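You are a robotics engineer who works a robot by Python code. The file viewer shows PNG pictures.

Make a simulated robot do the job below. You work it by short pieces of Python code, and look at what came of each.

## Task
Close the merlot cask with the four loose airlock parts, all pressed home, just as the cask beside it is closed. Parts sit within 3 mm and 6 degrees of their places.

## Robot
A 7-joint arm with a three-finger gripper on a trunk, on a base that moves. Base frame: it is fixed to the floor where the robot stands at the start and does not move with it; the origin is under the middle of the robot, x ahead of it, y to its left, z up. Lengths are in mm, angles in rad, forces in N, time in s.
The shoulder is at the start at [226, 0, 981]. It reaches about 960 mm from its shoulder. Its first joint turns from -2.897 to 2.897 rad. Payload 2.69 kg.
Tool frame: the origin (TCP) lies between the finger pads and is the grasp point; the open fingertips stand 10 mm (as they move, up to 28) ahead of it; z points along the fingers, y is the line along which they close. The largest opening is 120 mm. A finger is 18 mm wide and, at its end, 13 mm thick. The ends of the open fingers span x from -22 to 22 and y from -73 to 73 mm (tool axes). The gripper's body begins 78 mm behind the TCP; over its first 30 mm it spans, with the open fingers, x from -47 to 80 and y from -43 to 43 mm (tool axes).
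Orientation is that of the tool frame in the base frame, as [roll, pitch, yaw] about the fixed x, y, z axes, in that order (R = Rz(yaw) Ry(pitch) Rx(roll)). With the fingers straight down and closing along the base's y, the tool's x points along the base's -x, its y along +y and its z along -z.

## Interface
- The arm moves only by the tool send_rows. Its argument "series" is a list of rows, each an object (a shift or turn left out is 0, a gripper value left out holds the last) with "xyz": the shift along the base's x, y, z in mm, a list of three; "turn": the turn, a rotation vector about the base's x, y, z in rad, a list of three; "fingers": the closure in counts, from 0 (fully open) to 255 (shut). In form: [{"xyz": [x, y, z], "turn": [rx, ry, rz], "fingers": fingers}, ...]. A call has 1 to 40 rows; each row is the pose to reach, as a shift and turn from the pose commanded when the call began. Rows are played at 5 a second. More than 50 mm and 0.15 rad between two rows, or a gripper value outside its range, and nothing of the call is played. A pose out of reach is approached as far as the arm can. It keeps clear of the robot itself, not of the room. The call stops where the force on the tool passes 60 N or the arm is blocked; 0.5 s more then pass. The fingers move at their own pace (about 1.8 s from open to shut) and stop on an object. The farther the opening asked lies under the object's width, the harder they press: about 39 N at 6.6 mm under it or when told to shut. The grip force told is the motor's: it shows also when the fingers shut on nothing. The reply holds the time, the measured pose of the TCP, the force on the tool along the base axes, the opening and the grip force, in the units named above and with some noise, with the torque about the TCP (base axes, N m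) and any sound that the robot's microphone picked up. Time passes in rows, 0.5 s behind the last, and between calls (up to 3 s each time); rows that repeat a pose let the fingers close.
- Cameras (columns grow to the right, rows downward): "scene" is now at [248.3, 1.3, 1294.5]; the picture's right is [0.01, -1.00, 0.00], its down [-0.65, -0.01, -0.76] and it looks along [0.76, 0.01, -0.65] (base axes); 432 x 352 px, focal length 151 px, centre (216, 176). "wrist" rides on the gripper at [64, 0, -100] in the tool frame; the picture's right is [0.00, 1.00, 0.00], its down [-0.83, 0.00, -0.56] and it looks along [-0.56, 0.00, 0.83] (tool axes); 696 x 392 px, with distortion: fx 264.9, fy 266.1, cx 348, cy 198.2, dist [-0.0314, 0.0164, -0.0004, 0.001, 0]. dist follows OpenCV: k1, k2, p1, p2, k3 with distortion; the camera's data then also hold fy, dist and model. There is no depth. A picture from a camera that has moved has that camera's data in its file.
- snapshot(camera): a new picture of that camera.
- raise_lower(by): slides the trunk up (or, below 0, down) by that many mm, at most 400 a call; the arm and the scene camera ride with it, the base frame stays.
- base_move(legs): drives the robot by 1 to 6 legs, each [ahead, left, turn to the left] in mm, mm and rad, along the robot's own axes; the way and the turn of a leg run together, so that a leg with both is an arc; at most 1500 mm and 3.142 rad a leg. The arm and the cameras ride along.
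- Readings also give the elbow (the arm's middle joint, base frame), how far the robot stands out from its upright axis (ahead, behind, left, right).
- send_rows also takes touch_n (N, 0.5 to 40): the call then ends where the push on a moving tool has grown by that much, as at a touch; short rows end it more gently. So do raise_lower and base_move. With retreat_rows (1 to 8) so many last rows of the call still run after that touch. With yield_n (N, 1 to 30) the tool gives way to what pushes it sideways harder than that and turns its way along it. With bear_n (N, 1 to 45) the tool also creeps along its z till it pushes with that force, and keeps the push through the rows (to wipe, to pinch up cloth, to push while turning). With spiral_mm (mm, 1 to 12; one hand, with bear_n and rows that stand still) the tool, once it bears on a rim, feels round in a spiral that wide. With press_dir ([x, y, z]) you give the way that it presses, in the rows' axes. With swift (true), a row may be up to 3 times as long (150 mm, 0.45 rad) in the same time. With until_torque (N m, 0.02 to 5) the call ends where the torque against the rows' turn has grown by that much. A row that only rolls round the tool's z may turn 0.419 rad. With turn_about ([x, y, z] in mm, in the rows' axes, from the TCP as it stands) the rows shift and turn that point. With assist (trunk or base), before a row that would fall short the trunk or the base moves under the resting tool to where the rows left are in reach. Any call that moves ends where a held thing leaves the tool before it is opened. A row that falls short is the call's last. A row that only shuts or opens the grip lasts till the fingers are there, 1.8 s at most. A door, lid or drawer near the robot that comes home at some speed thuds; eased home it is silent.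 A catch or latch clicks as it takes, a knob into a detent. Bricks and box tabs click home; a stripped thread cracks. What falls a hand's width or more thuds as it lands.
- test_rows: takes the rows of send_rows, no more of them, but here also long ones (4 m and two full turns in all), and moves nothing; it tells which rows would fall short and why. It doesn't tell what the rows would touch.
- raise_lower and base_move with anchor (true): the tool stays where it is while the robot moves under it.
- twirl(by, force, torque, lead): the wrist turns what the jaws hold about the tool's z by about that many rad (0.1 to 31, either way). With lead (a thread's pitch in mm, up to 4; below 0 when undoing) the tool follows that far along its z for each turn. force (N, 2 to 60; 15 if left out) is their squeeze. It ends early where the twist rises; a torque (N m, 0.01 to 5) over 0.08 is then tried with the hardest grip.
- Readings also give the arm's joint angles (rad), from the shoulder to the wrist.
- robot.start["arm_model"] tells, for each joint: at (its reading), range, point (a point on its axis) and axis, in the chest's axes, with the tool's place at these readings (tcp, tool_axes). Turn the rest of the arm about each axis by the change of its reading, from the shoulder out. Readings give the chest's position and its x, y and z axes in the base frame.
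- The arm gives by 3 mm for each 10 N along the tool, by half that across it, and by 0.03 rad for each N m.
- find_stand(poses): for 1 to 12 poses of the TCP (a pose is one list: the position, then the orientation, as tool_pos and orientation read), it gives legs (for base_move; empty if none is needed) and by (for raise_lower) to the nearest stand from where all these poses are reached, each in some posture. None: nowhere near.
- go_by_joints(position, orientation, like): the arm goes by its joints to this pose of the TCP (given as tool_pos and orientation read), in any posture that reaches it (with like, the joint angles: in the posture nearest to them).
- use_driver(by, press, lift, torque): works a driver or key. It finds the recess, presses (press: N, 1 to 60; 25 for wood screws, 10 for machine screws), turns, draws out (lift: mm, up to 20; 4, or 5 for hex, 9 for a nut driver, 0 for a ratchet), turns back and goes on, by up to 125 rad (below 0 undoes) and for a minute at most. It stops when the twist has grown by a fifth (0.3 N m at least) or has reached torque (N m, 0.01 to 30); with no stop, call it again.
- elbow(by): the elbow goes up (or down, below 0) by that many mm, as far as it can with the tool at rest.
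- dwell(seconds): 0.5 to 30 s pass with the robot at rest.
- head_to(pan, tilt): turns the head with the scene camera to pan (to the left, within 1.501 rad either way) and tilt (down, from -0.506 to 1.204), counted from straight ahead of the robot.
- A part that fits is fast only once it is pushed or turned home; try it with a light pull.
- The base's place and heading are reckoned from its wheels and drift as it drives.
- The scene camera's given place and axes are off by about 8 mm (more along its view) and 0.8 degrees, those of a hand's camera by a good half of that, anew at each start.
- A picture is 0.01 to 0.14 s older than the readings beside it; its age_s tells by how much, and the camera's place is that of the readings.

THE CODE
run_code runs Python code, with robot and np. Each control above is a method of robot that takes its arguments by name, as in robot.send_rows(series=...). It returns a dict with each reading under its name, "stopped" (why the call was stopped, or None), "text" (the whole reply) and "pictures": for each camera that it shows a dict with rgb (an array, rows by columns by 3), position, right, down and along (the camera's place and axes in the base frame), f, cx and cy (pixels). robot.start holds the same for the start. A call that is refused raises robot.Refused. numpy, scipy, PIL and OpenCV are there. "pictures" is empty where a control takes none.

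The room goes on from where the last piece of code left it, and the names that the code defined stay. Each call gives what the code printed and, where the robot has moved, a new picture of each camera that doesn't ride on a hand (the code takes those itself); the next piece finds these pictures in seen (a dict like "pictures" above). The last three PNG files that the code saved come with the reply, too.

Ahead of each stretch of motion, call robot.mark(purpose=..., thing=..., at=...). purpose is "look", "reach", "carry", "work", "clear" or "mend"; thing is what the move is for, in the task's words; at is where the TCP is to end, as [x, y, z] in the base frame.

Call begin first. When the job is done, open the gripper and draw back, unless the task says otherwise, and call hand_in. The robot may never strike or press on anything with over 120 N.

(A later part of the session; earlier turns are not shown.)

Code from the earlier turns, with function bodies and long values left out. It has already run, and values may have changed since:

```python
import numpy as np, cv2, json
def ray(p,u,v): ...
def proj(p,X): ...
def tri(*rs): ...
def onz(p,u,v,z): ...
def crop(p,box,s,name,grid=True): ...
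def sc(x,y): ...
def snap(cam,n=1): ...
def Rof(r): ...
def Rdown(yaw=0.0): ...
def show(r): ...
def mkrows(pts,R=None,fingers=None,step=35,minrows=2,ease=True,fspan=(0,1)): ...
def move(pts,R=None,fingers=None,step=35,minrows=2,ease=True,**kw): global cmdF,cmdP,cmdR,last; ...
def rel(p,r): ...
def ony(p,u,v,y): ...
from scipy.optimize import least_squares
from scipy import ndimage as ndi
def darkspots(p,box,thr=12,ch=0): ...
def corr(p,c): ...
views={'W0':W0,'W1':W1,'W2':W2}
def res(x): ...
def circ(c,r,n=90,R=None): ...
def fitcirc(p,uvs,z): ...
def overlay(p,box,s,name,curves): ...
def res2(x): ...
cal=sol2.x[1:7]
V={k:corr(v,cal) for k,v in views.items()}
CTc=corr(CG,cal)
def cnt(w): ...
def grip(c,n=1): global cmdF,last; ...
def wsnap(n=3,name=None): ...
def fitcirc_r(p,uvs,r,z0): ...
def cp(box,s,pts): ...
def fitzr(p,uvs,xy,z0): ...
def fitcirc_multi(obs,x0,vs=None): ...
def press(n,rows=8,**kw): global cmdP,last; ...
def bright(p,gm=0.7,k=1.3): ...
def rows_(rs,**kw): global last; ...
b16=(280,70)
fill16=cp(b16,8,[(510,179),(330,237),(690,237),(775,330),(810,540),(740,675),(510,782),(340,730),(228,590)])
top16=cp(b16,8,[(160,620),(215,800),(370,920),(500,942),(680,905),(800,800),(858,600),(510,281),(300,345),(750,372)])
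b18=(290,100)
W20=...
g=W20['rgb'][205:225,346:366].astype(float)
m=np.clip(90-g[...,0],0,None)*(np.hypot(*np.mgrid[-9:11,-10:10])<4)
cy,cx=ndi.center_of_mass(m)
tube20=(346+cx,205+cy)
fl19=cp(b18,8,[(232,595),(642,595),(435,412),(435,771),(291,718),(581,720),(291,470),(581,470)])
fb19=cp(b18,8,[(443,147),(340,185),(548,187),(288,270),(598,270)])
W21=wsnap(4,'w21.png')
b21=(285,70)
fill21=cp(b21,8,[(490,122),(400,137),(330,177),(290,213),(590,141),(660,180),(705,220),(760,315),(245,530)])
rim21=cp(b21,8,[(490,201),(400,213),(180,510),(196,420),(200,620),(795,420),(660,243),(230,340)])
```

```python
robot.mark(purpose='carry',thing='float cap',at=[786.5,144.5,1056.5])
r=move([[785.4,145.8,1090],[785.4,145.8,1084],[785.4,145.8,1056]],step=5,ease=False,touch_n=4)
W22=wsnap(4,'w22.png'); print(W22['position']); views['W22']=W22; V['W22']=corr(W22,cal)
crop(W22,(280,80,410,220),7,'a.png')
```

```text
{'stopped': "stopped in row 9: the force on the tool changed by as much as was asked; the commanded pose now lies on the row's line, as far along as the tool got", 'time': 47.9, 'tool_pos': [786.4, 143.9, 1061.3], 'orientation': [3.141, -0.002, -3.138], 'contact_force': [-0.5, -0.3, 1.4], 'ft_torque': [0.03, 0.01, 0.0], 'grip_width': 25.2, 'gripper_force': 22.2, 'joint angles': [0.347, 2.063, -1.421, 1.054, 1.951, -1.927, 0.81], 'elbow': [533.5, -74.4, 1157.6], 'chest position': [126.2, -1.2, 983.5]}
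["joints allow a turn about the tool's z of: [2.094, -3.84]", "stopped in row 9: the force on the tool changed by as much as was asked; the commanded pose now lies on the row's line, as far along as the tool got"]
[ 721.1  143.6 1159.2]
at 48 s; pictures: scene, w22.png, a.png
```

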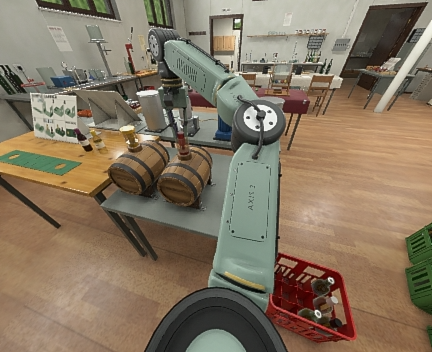

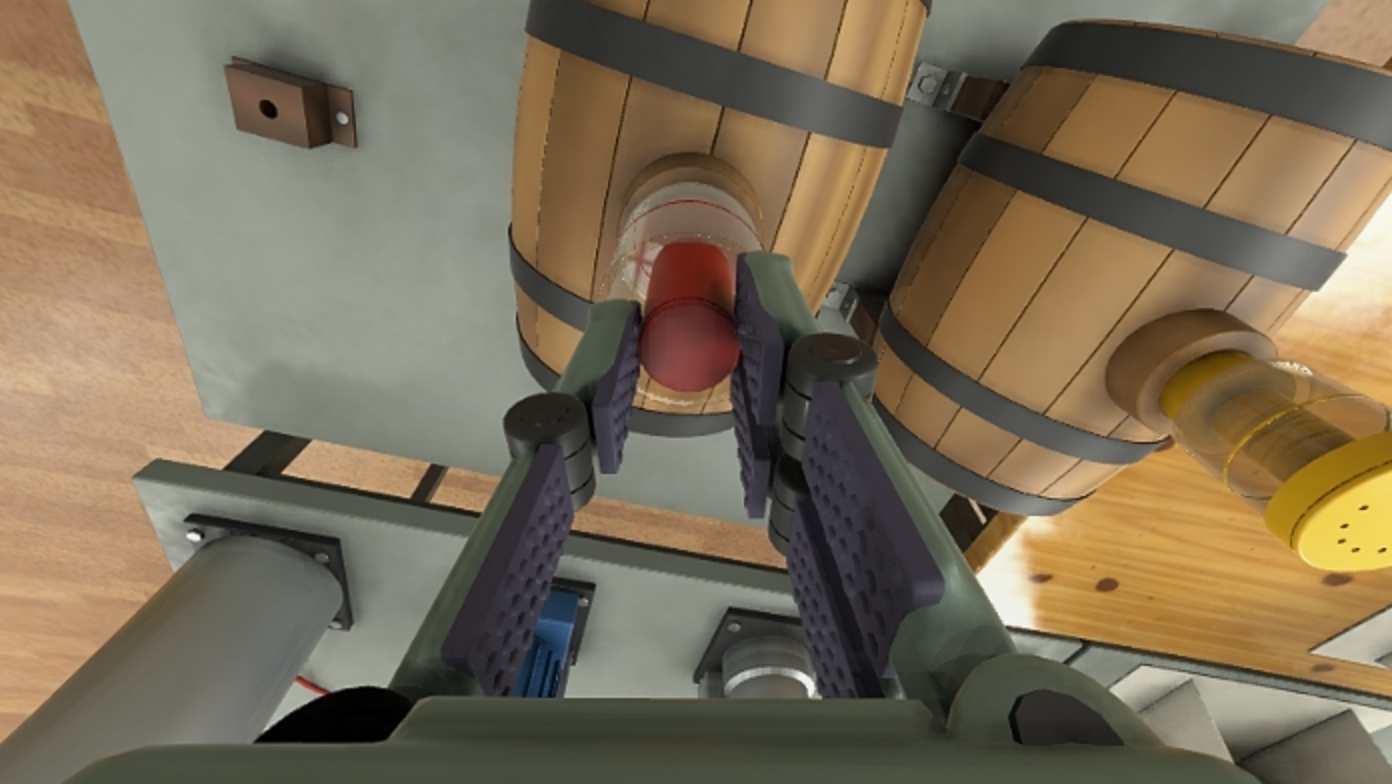

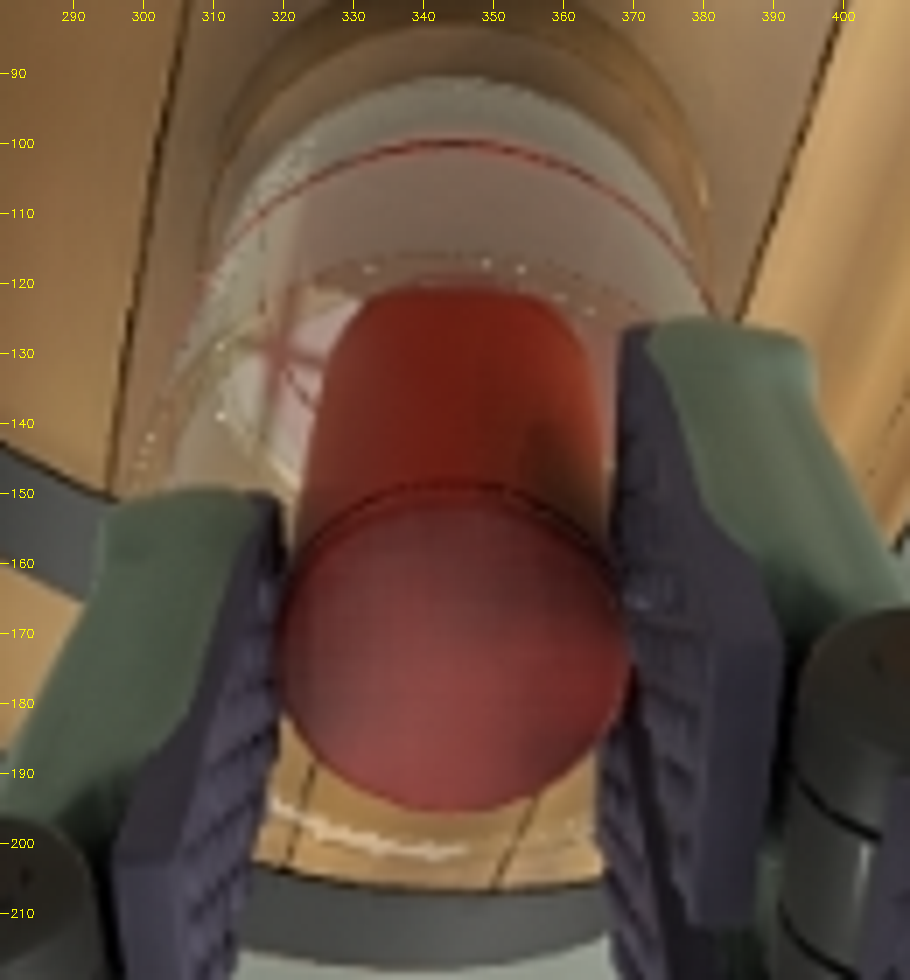

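```python
b22=(280,80)
fill22=cp(b22,7,[(450,143),(350,160),(270,208),(210,278),(560,163),(640,207),(690,263),(715,310)])
rim22=cp(b22,7,[(450,253),(350,264),(560,268),(120,490),(150,410),(210,335),(440,862),(330,842),(580,840)])
for z in (60,62,64,66): print(z,'fill',fitcirc(CTc,fill22,z),'rim',fitcirc(CTc,rim22,z-31))
print(fitcirc_r(CTc,fill22,26.3,62),fitcirc_r(CTc,rim22,26,31))
print('float',fitcirc_r(CTc,cp(b22,7,[(272,650),(635,650),(450,503),(450,811),(325,765),(578,765),(325,548),(578,548)]),12.85,19))
```

```text
60 fill (array([ 0.515,  0.568, 25.269]), np.float64(0.11595982848981023)) rim (array([ 0.658,  0.17 , 25.477]), np.float64(0.18456507586554238))
62 fill (array([-0.29 ,  0.554, 25.588]), np.float64(0.11742594418203822)) rim (array([-0.341,  0.145, 25.877]), np.float64(0.1874673524811712))
64 fill (array([-1.096,  0.539, 25.907]), np.float64(0.11889205583661067)) rim (array([-1.341,  0.12 , 26.278]), np.float64(0.19036964231996478))
66 fill (array([-1.901,  0.524, 26.227]), np.float64(0.12035816623914997)) rim (array([-2.34 ,  0.095, 26.679]), np.float64(0.19327192394391446))
(array([-2.081,  0.52 , 66.435]), np.float64(0.1208183258137403)) (array([-0.646,  0.138, 31.609]), np.float64(0.18813808528116027))
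float (array([-1.134,  0.579, 20.119]), np.float64(0.39779898189158125))
at 48 s; pictures: none, as the robot has not moved
```

```python
robot.mark(purpose='clear',thing='float cap',at=[786.4,144,1062])
r=rows_([{'xyz':[0,0,0.6],'fingers':cnt(40)},{'xyz':[0,0,1],'fingers':cnt(40)}])
W23=wsnap(4,'w23.png'); print(W23['position']); views['W23']=W23; V['W23']=corr(W23,cal)
crop(W23,(280,80,410,220),7,'a.png')
```

```text
{'stopped': None, 'time': 48.9, 'tool_pos': [785.7, 145.1, 1061.8], 'orientation': [3.141, -0.002, -3.138], 'contact_force': [-0.2, -0.5, 0.2], 'ft_torque': [-0.02, 0.03, -0.02], 'grip_width': 40.5, 'gripper_force': 0.0, 'joint angles': [0.347, 2.065, -1.421, 1.052, 1.951, -1.929, 0.808], 'elbow': [536.2, -75.2, 1157.9], 'chest position': [126.3, -1.2, 983.5]}
["joints allow a turn about the tool's z of: [2.094, -3.84]"]
[ 721.5  142.4 1160.9]
at 49 s; pictures: scene, w23.png, a.png
```

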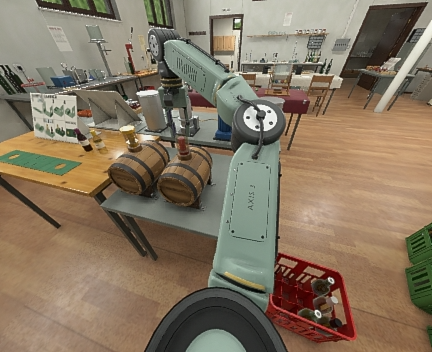

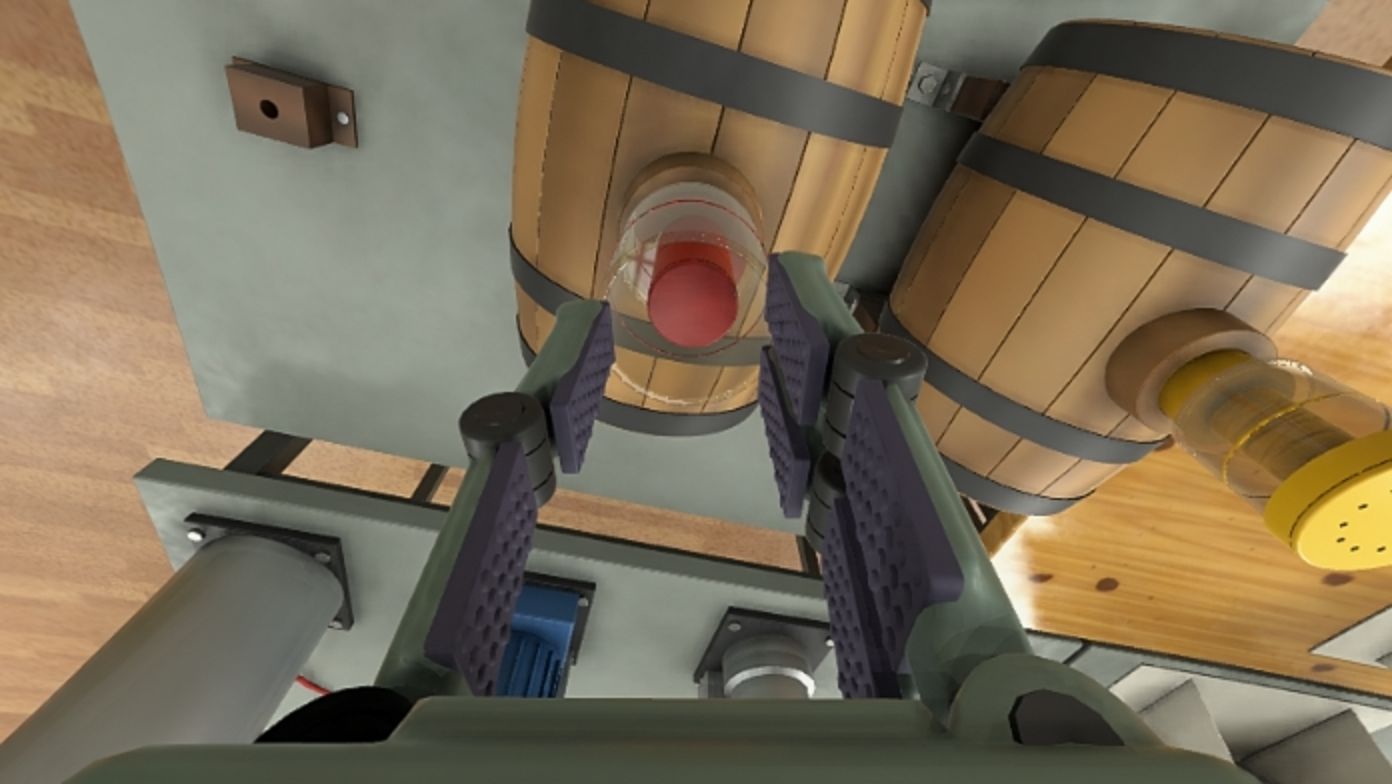

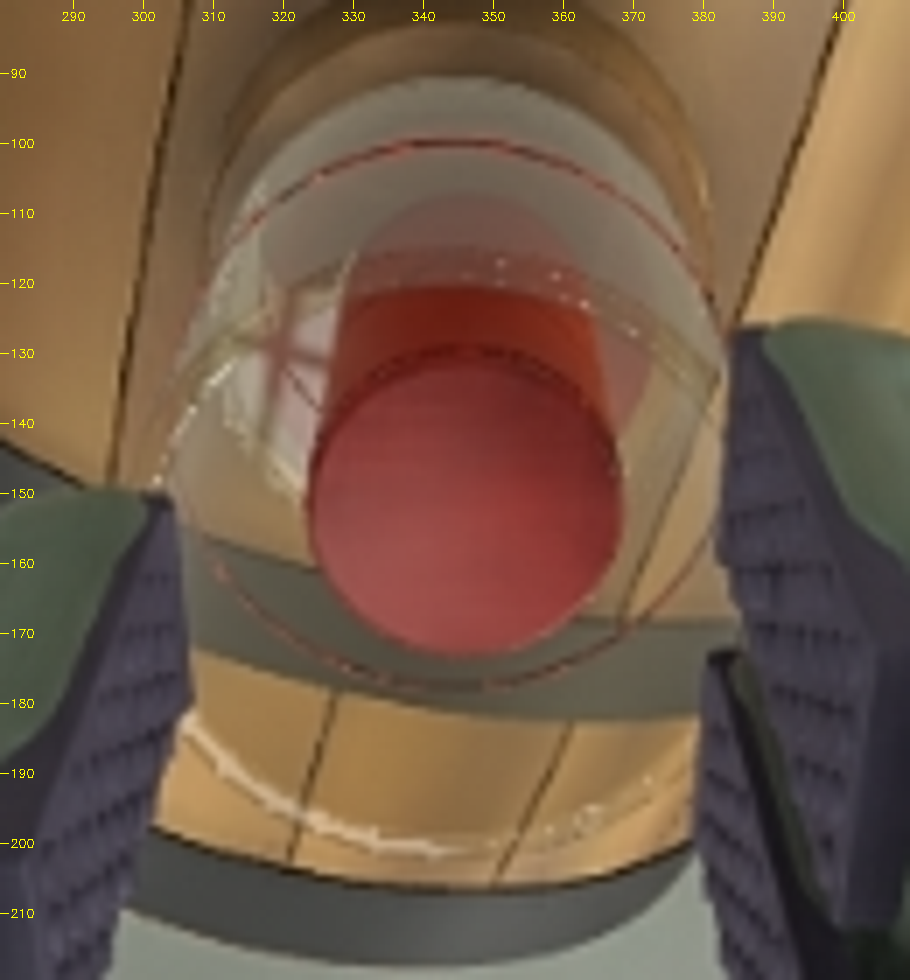

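```python
fill23=cp(b22,7,[(452,141),(350,160),(270,208),(210,278),(560,162),(640,205),(690,258),(718,315),(455,688),(340,665),(220,572),(630,628),(700,550)])
rim23=cp(b22,7,[(452,250),(350,262),(560,266),(150,410),(210,335),(440,860),(330,842),(580,840),(200,750),(680,770)])
F23,e=fitcirc_r(CTc,fill23,26.3,63); print('fill',F23,e); print('rim',fitcirc_r(CTc,rim23,26,32))
ft23=cp(b22,7,[(306,512),(623,512),(465,362),(465,657),(352,615),(577,615),(352,408),(577,408)])
T23,e=fitcirc_r(CTc,ft23,12.85,38); print('float top',T23,e)
fb23=cp(b22,7,[(465,194),(390,217),(540,215),(350,275),(582,270)])
print('float bottom',fitcirc_r(CTc,fb23,12.85,85),fitzr(CTc,fb23,F23[:2],85), fitzr(CTc,ft23,F23[:2],38))
overlay(CTc|{'rgb':W23['rgb']},(280,80,410,220),7,'a.png',[circ([*F23[:2],F23[2]+24.5],12.85),circ([*F23[:2],F23[2]+24.5-47],12.85),circ(F23,26.3)])
crop(bright(W23,0.9,1.1),(560,160,696,290),8,'b.png')
```

```text
fill [-1.427  0.439 63.711] 0.2766731753733218
rim (array([-0.665,  0.19 , 32.113]), np.float64(0.517409288444199))
float top [ 1.159  1.425 40.466] 0.11405475767525175
float bottom (array([ 0.673,  1.589, 90.435]), np.float64(0.14847423890331157)) (array([96.3  , 13.347]), np.float64(1.16189559282361)) (array([46.162, 13.396]), np.float64(1.0033780935186716))
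at 49 s; pictures: a.png, b.png
```

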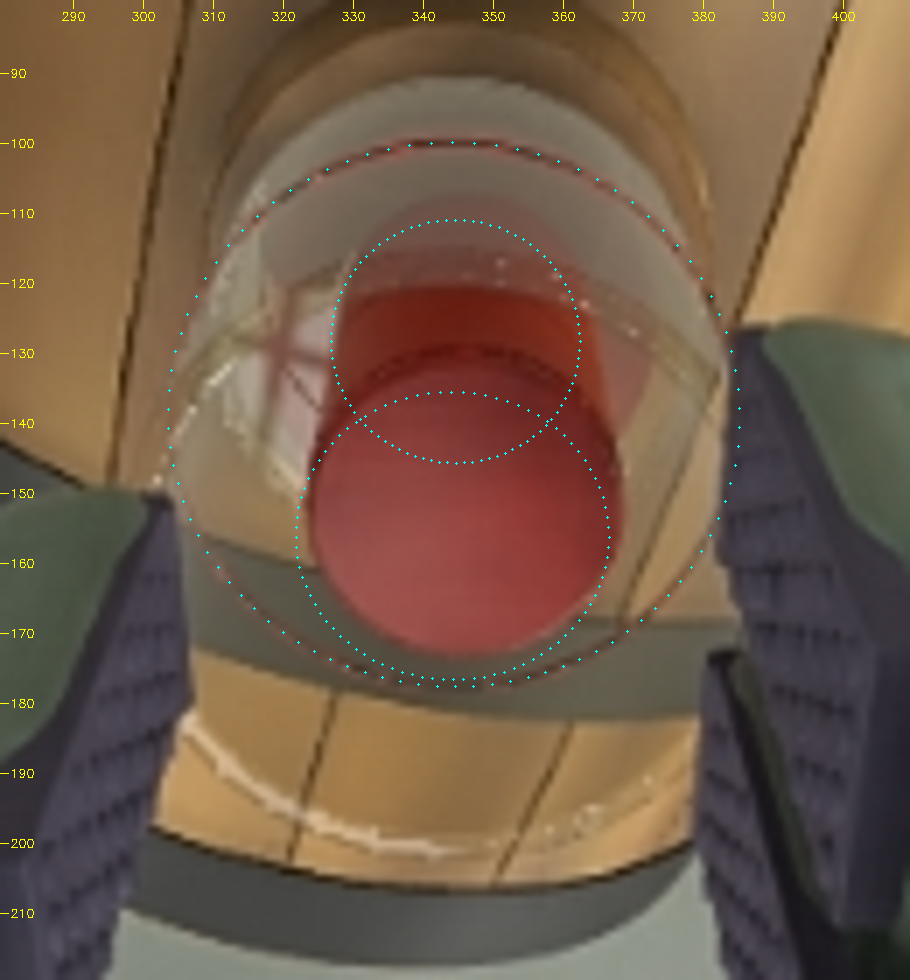

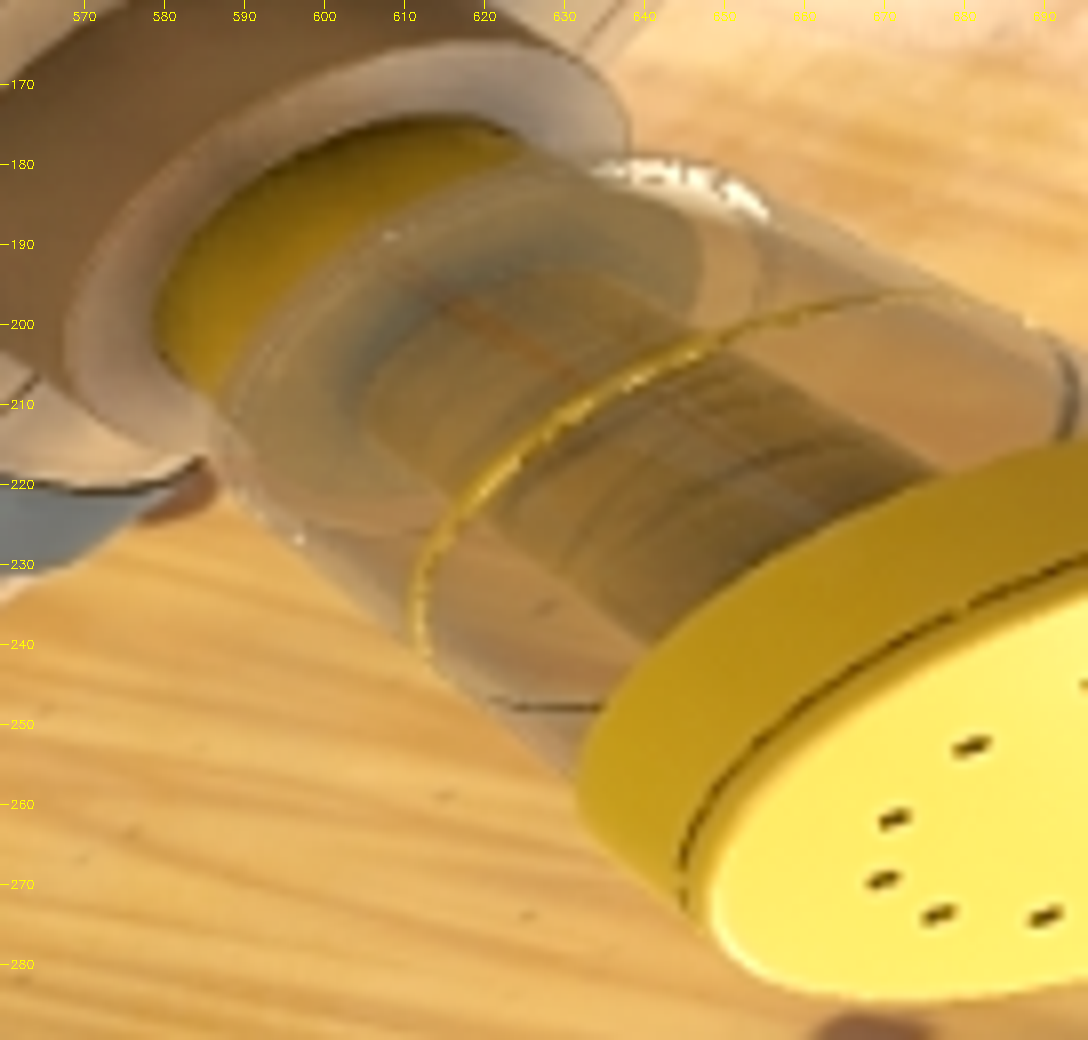

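```python
cmdP=np.array([785.4,145.8,1061.5])
robot.mark(purpose='work',thing='float cap',at=[785.6,171,1047])
r=move([[785.2,150,1066],[784.8,168,1066],[784.7,172.5,1064]],step=12)
W24=wsnap(4,'w24.png'); print(W24['position']); views['W24']=W24; V['W24']=corr(W24,cal)
crop(W24,(235,80,365,220),7,'a.png')
```

```text
{'stopped': None, 'time': 49.9, 'tool_pos': [784.6, 171.8, 1063.6], 'orientation': [-3.14, -0.004, -3.138], 'contact_force': [-0.1, 0.2, -0.5], 'ft_torque': [0.0, 0.01, -0.01], 'grip_width': 40.5, 'gripper_force': 0.0, 'joint angles': [0.271, 2.063, -1.429, 1.002, 1.936, -1.941, 0.831], 'elbow': [537.0, -52.2, 1161.4], 'chest position': [126.3, -1.1, 983.5]}
["joints allow a turn about the tool's z of: [2.094, -3.84]"]
[ 721.1  172.  1162.7]
at 50 s; pictures: scene, w24.png, a.png
```

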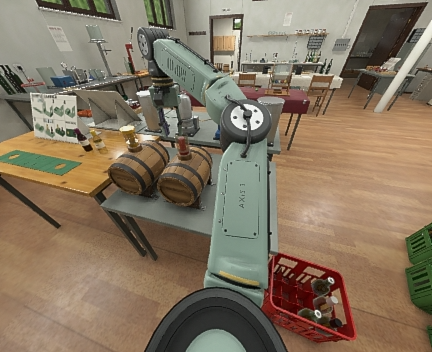

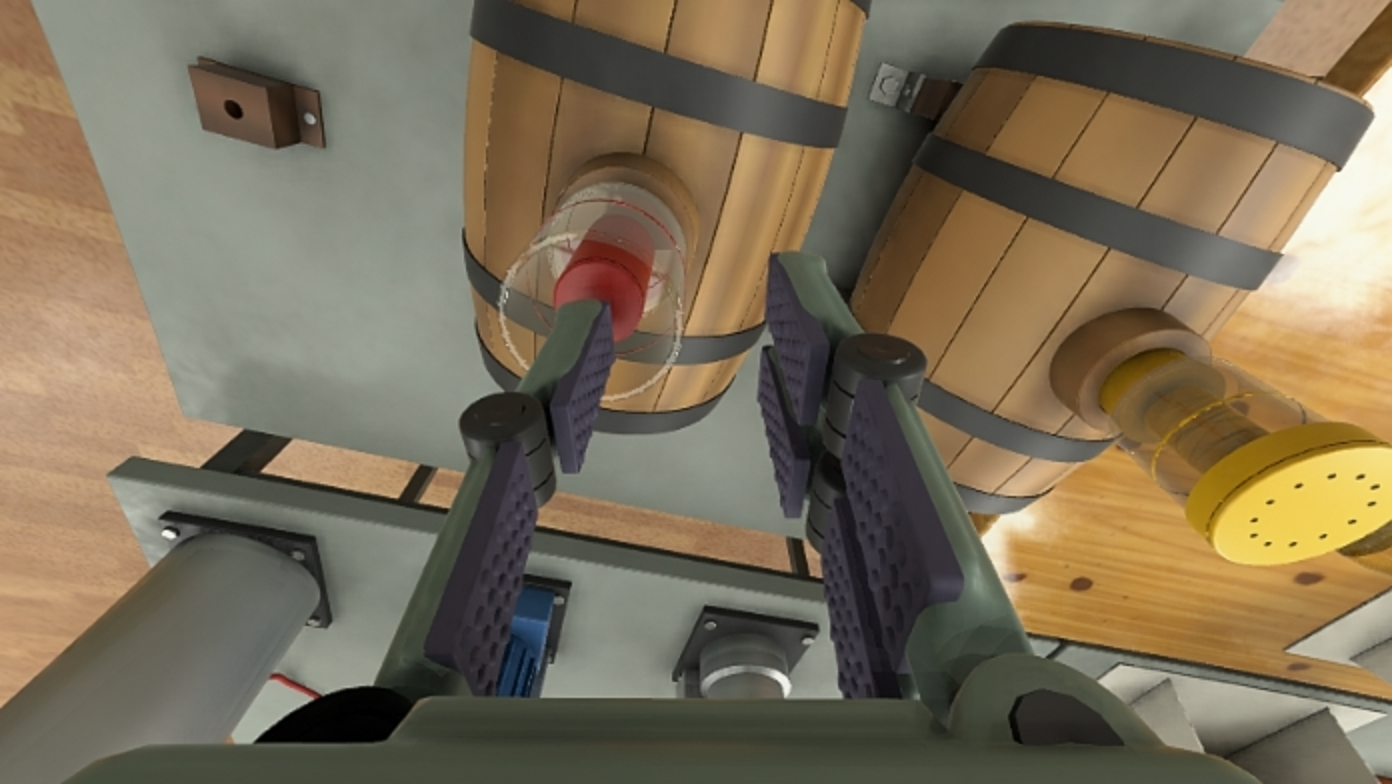

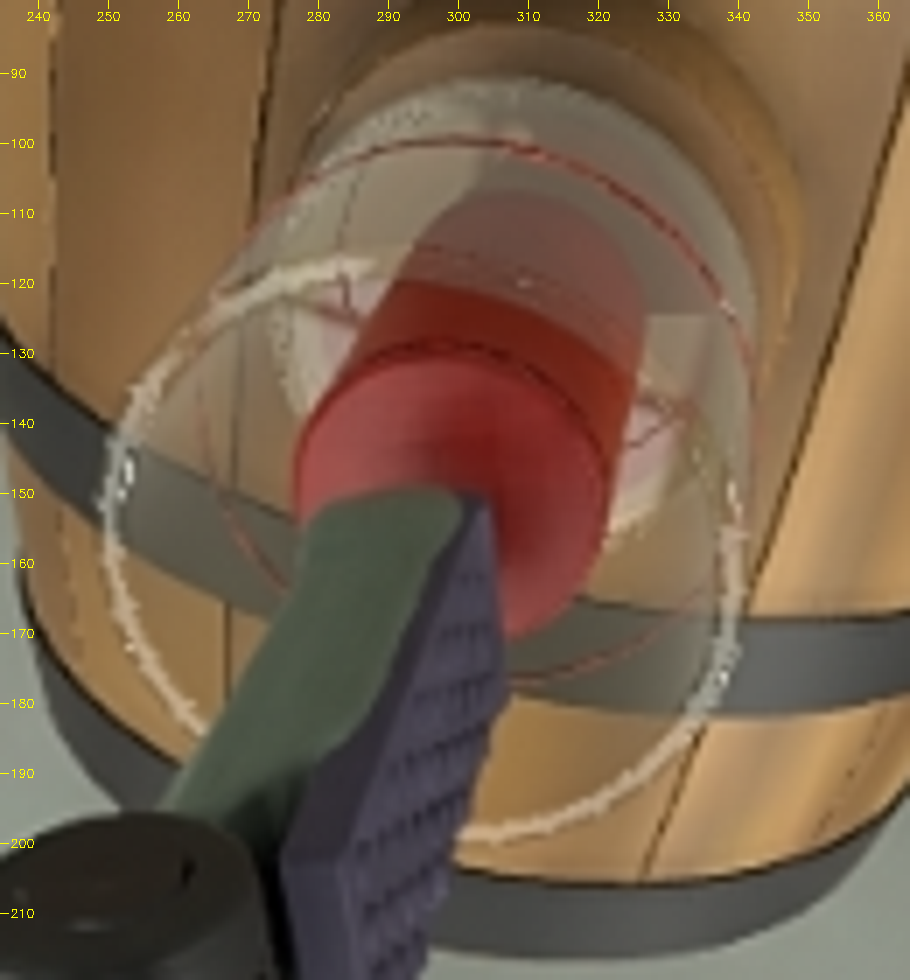

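```python
b24=(235,80)
fill24=cp(b24,7,[(450,139),(370,152),(310,178),(540,155),(620,190),(690,255),(740,335),(755,400),(203,430),(235,530),(280,592),(560,677),(640,650),(700,600),(530,681)])
ft24=cp(b24,7,[(293,480),(320,410),(380,367),(440,358),(520,378),(580,432),(608,510),(595,570),(555,620),(515,638)])
fb24=cp(b24,7,[(520,191),(460,205),(580,205),(630,255),(648,310)])
def f(x):
    t=x[:3]; C=x[3:6]; T=x[6:9]; rt=x[9]; B=x[10:13]; o=[]
    c2=dict(CTc); c2['position']=CTc['position']+t
    for cam,a,b,c in ((CTc,fill23,ft23,fb23),(c2,fill24,ft24,fb24)):
        for pts,cc,rr in ((a,C,26.3),(b,T,rt),(c,B,rt)):
            Pp=np.array([onz(cam,u,v,cc[2]) for u,v in pts])[:,:2]; o+=list((np.linalg.norm(Pp-cc[:2],axis=1)-rr)/0.2)
    o+=list((t-[0.7,26.9,-2.3])/0.7)
    return np.array(o)
s=least_squares(f,[0.7,26.7,-2.5,-1,0.4,63,1,1.4,41,12.85,1,1.5,89]); print(s.x); print(np.sqrt(np.diag(np.linalg.inv(s.jac.T@s.jac))),np.sqrt(np.mean(s.fun**2)))
print('float top rel. fill',s.x[6:9]-s.x[3:6],'bottom',s.x[10:13]-s.x[3:6],'top in tool now',s.x[6:9]-s.x[:3])
```

```text
[ 0.349 27.03  -1.989 -1.4    0.43  63.431  1.21   1.419 40.643 12.864
  0.107  1.601 92.743]
[0.147 0.123 0.354 0.126 0.087 0.307 0.432 0.097 0.954 0.09  0.524 0.123
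 1.825] 0.8383540523377085
float top rel. fill [  2.61    0.989 -22.788] bottom [ 1.507  1.17  29.313] top in tool now [  0.861 -25.611  42.632]
at 50 s; pictures: none, as the robot has not moved
```

```python
r=move([[784.3,172.2,1058],[784.3,172.2,1045]],step=3,ease=False,touch_n=3)
W25=wsnap(3); crop(W25,(235,80,365,220),7,'b.png')
if r['stopped']:
    r=rows_([{'xyz':[0,0,0]}]*6,bear_n=16)
W26=wsnap(4,'w26.png'); print(W26['position'])
crop(W26,(235,80,365,220),7,'a.png')
```

```text
{'stopped': "stopped in row 6: the force on the tool changed by as much as was asked; the commanded pose now lies on the row's line, as far along as the tool got", 'time': 51.7, 'tool_pos': [784.8, 170.9, 1052.6], 'orientation': [3.141, -0.002, -3.138], 'contact_force': [-0.2, -0.7, 1.2], 'ft_torque': [0.02, -0.01, -0.02], 'grip_width': 40.5, 'gripper_force': 0.4, 'joint angles': [0.291, 2.047, -1.421, 1.044, 1.93, -1.925, 0.848], 'elbow': [539.2, -58.8, 1155.4], 'chest position': [126.3, -1.2, 983.5]}
["joints allow a turn about the tool's z of: [2.094, -3.84]", "stopped in row 6: the force on the tool changed by as much as was asked; the commanded pose now lies on the row's line, as far along as the tool got"]
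{'stopped': None, 'time': 53.0, 'tool_pos': [783.5, 170.6, 1050.7], 'orientation': [-3.13, 0.009, -3.138], 'contact_force': [1.8, -3.1, 13.9], 'ft_torque': [-0.4, -0.09, 0.05], 'grip_width': 41.0, 'gripper_force': 1.8, 'joint angles': [0.293, 2.042, -1.422, 1.058, 1.916, -1.922, 0.853], 'elbow': [540.5, -60.0, 1155.7], 'chest position': [125.4, 0.1, 983.2]}
['mean force: [1.76, -2.03, 12.74]', "joints allow a turn about the tool's z of: [2.094, -3.84]"]
[ 718.7  170.5 1150.6]
at 53 s; pictures: scene, b.png, w26.png, a.png
```

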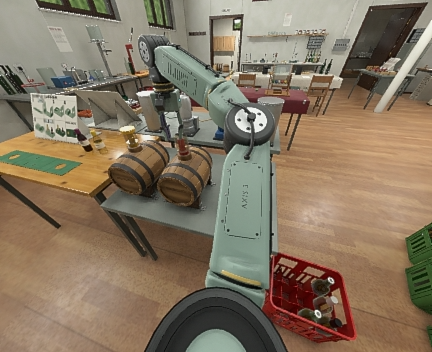

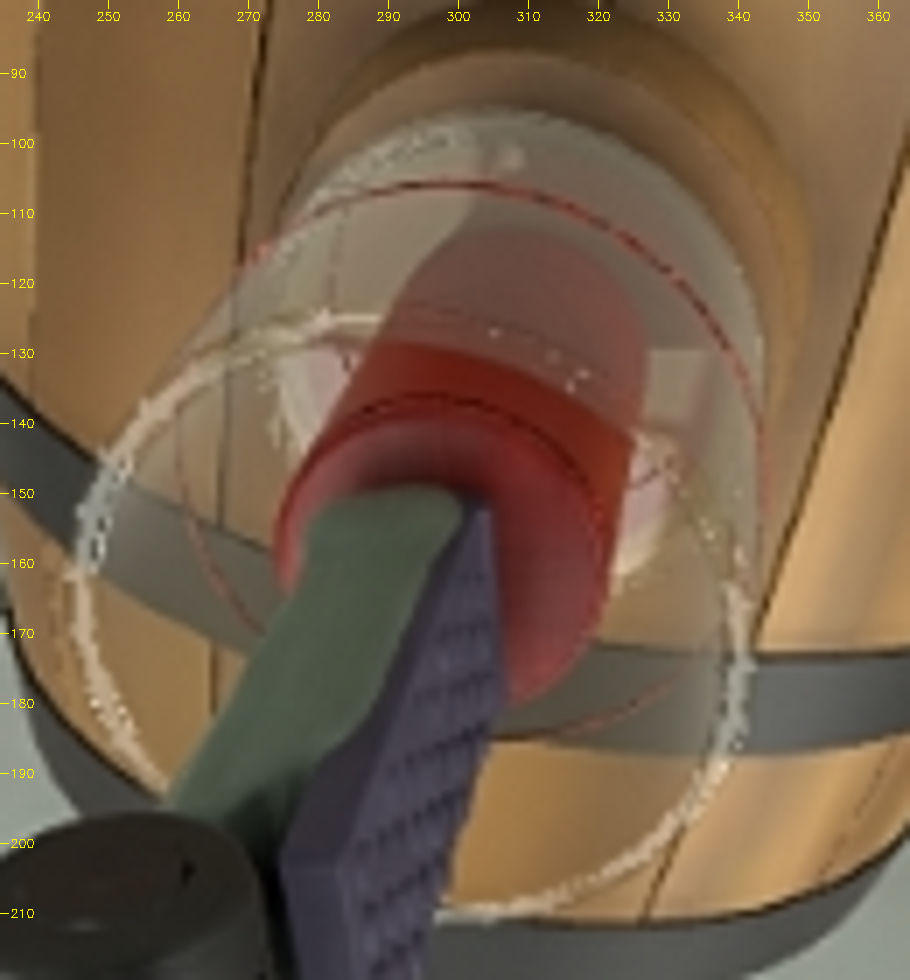

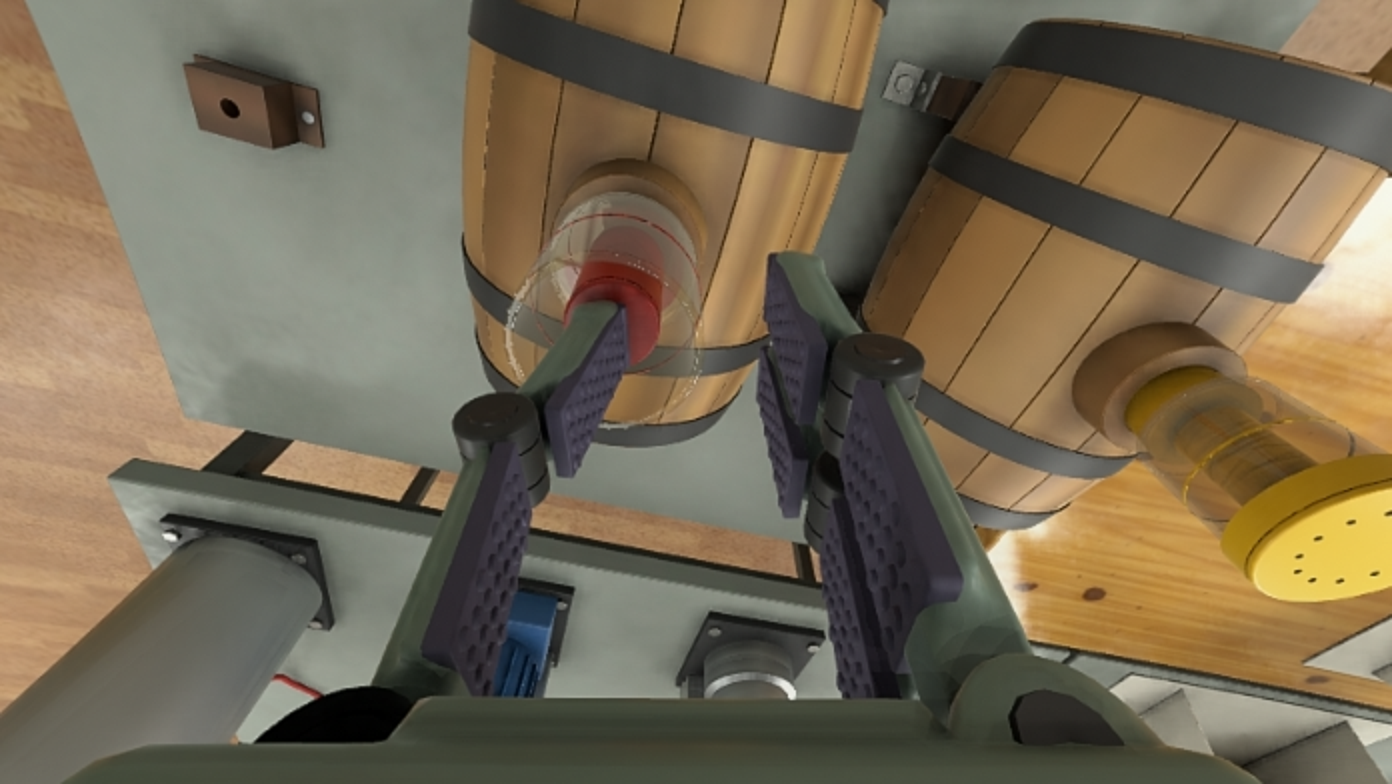

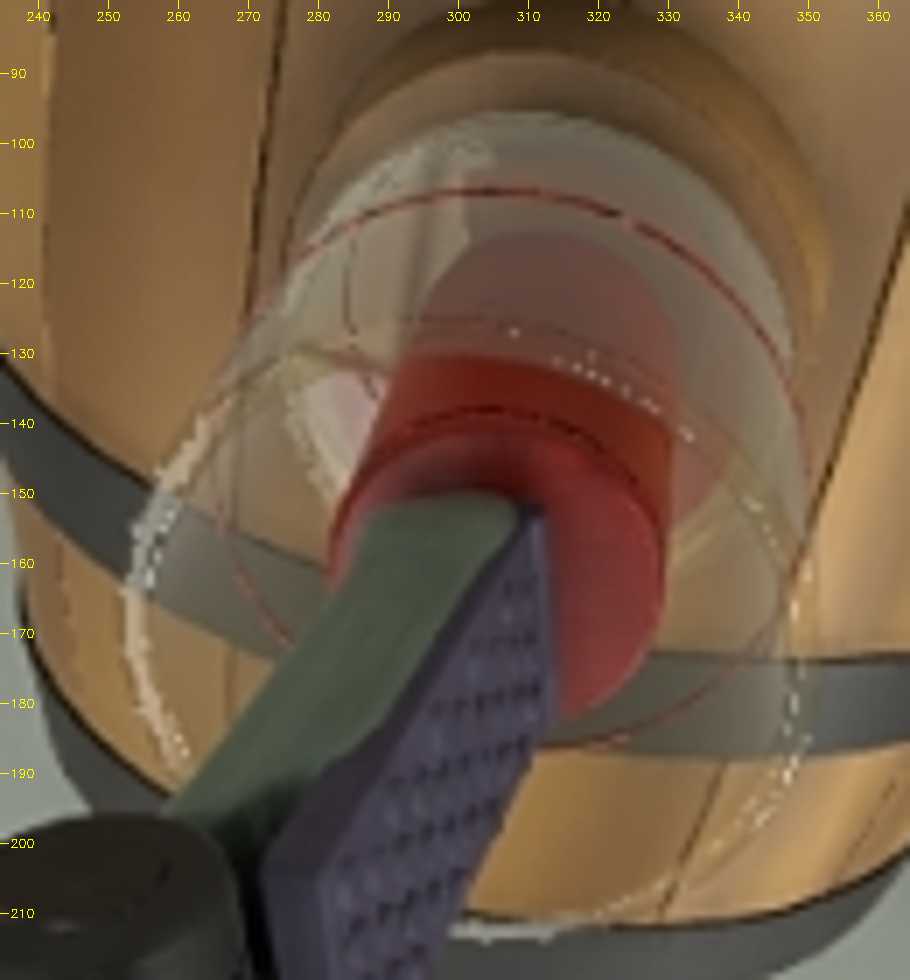

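```python
r=rows_([{'xyz':[0,0,0]}]*6,bear_n=2)
W27=wsnap(4); print(W27['position'])
crop(W27,(235,80,365,220),7,'a.png')
```

```text
{'stopped': None, 'time': 54.4, 'tool_pos': [784.7, 171.7, 1052.5], 'orientation': [-3.14, 0.0, -3.138], 'contact_force': [-0.4, 0.3, 3.3], 'ft_torque': [-0.02, -0.03, 0.03], 'grip_width': 40.5, 'gripper_force': 0.0, 'joint angles': [0.291, 2.042, -1.415, 1.047, 1.922, -1.925, 0.853], 'elbow': [539.3, -57.8, 1152.9], 'chest position': [125.8, 0.1, 984.5]}
['mean force: [0.62, -0.05, 5.55]', "joints allow a turn about the tool's z of: [2.094, -3.84]"]
[ 719.3  170.4 1150.5]
at 54 s; pictures: scene, a.png
```

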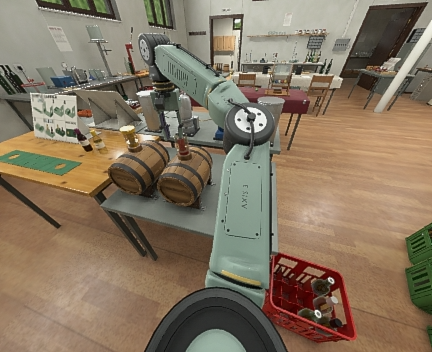

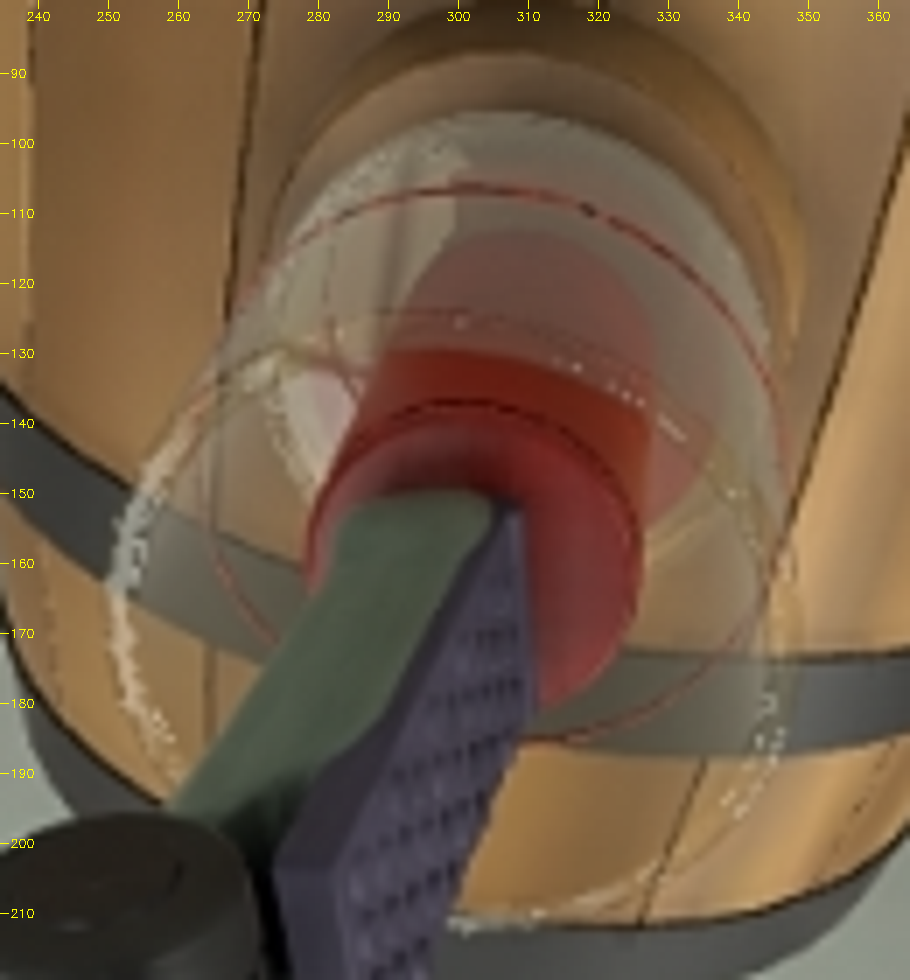

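```python
robot.mark(purpose='clear',thing='float cap',at=[785.5,171,1066])
r=rows_([{'xyz':[0.6,-0.4,0.7]},{'xyz':[1.4,-0.8,1.6]},{'xyz':[1.6,-1,4]},{'xyz':[1.6,-1,9]},{'xyz':[1.6,-1,14]}])
W28=wsnap(4,'w28.png'); print(W28['position'])
crop(W28,(235,80,365,220),7,'a.png')
```

```text
{'stopped': None, 'time': 55.8, 'tool_pos': [785.4, 171.3, 1064.3], 'orientation': [3.141, -0.002, -3.138], 'contact_force': [0.1, 1.0, -0.2], 'ft_torque': [0.0, -0.01, 0.02], 'grip_width': 40.5, 'gripper_force': 0.0, 'joint angles': [0.271, 2.054, -1.41, 0.997, 1.916, -1.953, 0.829], 'elbow': [539.7, -49.6, 1155.7], 'chest position': [126.0, 0.1, 984.5]}
["joints allow a turn about the tool's z of: [2.094, -3.84]"]
[ 722.   169.6 1165.2]
at 56 s; pictures: scene, w28.png, a.png
```

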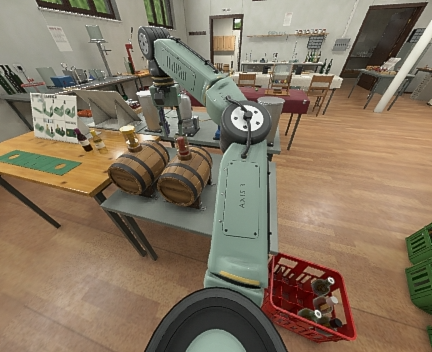

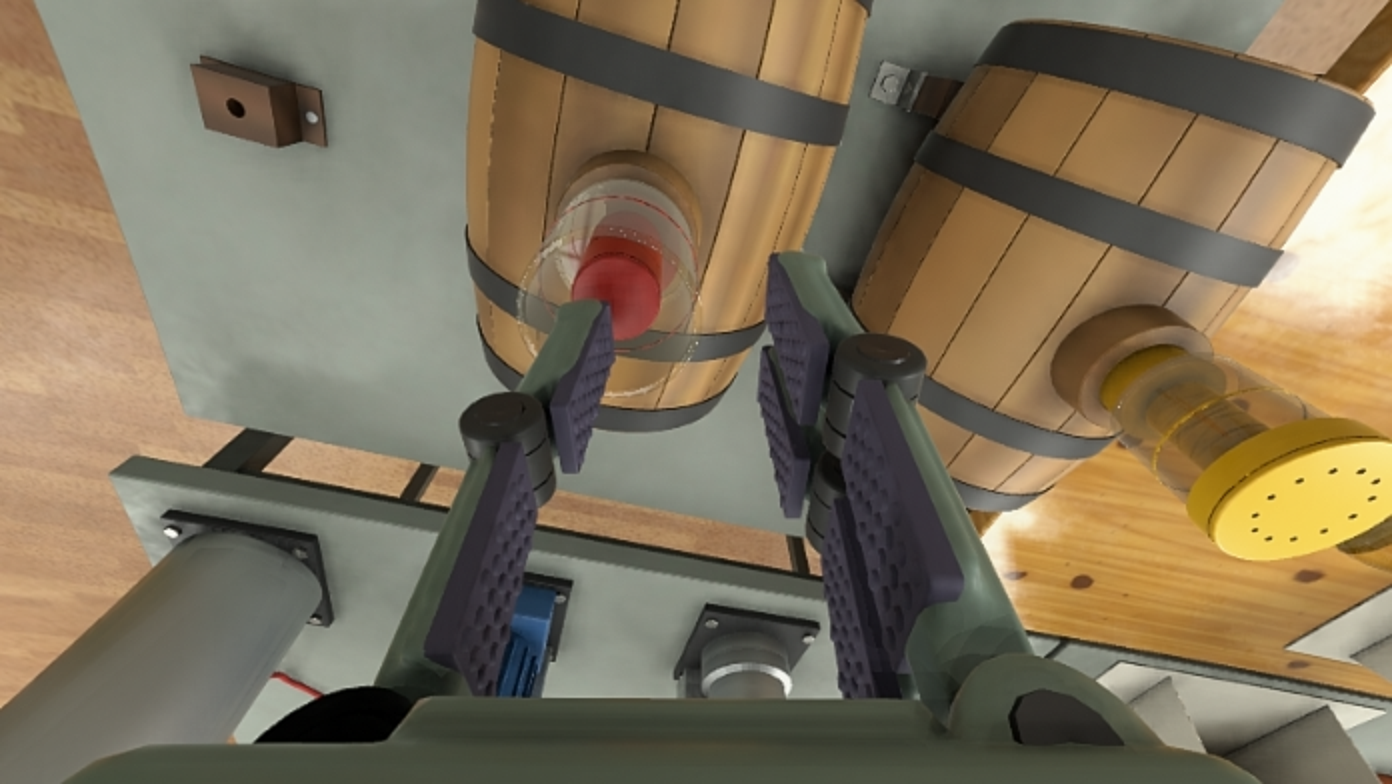

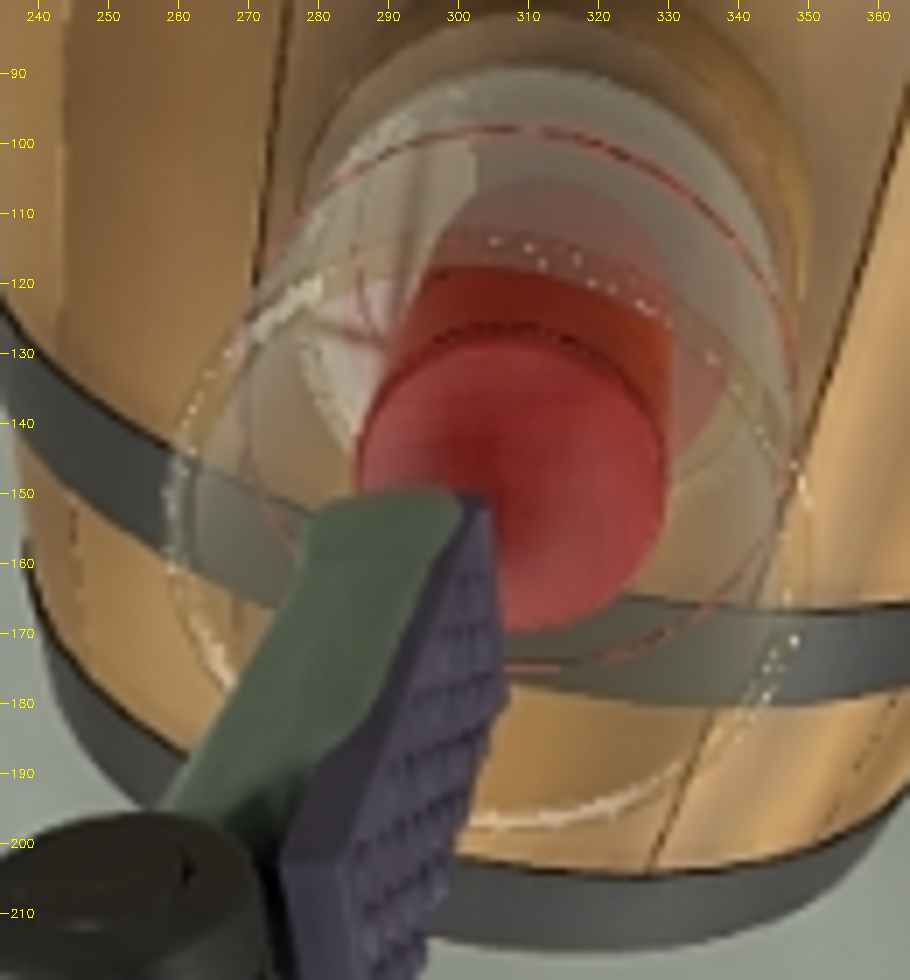

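```python
fill28=cp(b24,7,[(510,128),(420,142),(350,175),(300,215),(600,147),(680,195),(750,275),(790,360),(795,450),(765,545),(700,612),(620,655),(540,668),(245,420),(270,515),(255,320)])
ft28=cp(b24,7,[(355,470),(380,395),(440,351),(500,341),(580,360),(640,412),(667,490),(650,565),(600,612),(530,632)])
fb28=cp(b24,7,[(550,176),(485,195),(610,192),(655,240),(672,300)])
rim28=cp(b24,7,[(163,500),(180,415),(245,325),(490,229),(620,258),(790,420),(818,560),(790,690),(690,778),(530,831),(210,660),(172,580)])
rim24=cp(b24,7,[(100,510),(125,405),(210,300),(400,244),(560,280),(720,440),(748,570),(715,720),(620,802),(490,846),(180,722),(115,620)])
bot28=cp(b24,7,[(540,67),(440,88),(640,92),(720,155),(350,160)])
bot24=cp(b24,7,[(510,77),(420,95),(610,100),(690,165),(330,160)])
col28=cp(b24,7,[(540,17),(420,45),(650,42),(740,115),(800,230),(320,140)])
col24=cp(b24,7,[(530,25),(410,53),(640,50),(730,122),(790,240),(310,148)])
for nm,fi,ri,bo,co,ft_,dz in (('before',fill24,rim24,bot24,col24,ft24,0),('now',fill28,rim28,bot28,col28,ft28,1.3)):
    zf=65.4+dz
    print(nm,'collar',fitcirc(CTc,co,zf+46)[0],'bot',fitcirc(CTc,bo,zf+28.5)[0],'fill',fitcirc(CTc,fi,zf)[0],'rim',fitcirc(CTc,ri,zf-31.5)[0],'float',fitcirc(CTc,ft_,zf-22.8)[0])
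print(fitcirc_r(CTc,fill28,26.3,66),fitcirc_r(CTc,ft28,12.86,43),fitcirc_r(CTc,fb28,12.86,90),fitcirc_r(CTc,fb24,12.86,90))
S=snap('scene',6); crop(S,(160,120,210,170),18,'b.png')
```

```text
before collar [ -3.901 -26.003  29.283] bot [ -0.509 -25.955  24.29 ] fill [ -1.812 -26.603  26.324] rim [ -0.65  -26.211  25.703] float [  1.012 -25.551  12.813]
now collar [ -3.571 -25.021  29.485] bot [ -0.368 -23.217  24.775] fill [ -1.016 -22.929  26.005] rim [  0.113 -21.041  25.792] float [  1.824 -20.668  12.874]
(array([ -1.749, -23.206,  68.547]), np.float64(0.7829498974044853)) (array([  1.892, -20.644,  43.744]), np.float64(0.08206284692063015)) (array([ -1.432, -23.499, 104.863]), np.float64(0.10606534509513388)) (array([ -0.442, -25.497,  95.588]), np.float64(0.10753936826460553))
at 56 s; pictures: b.png
```

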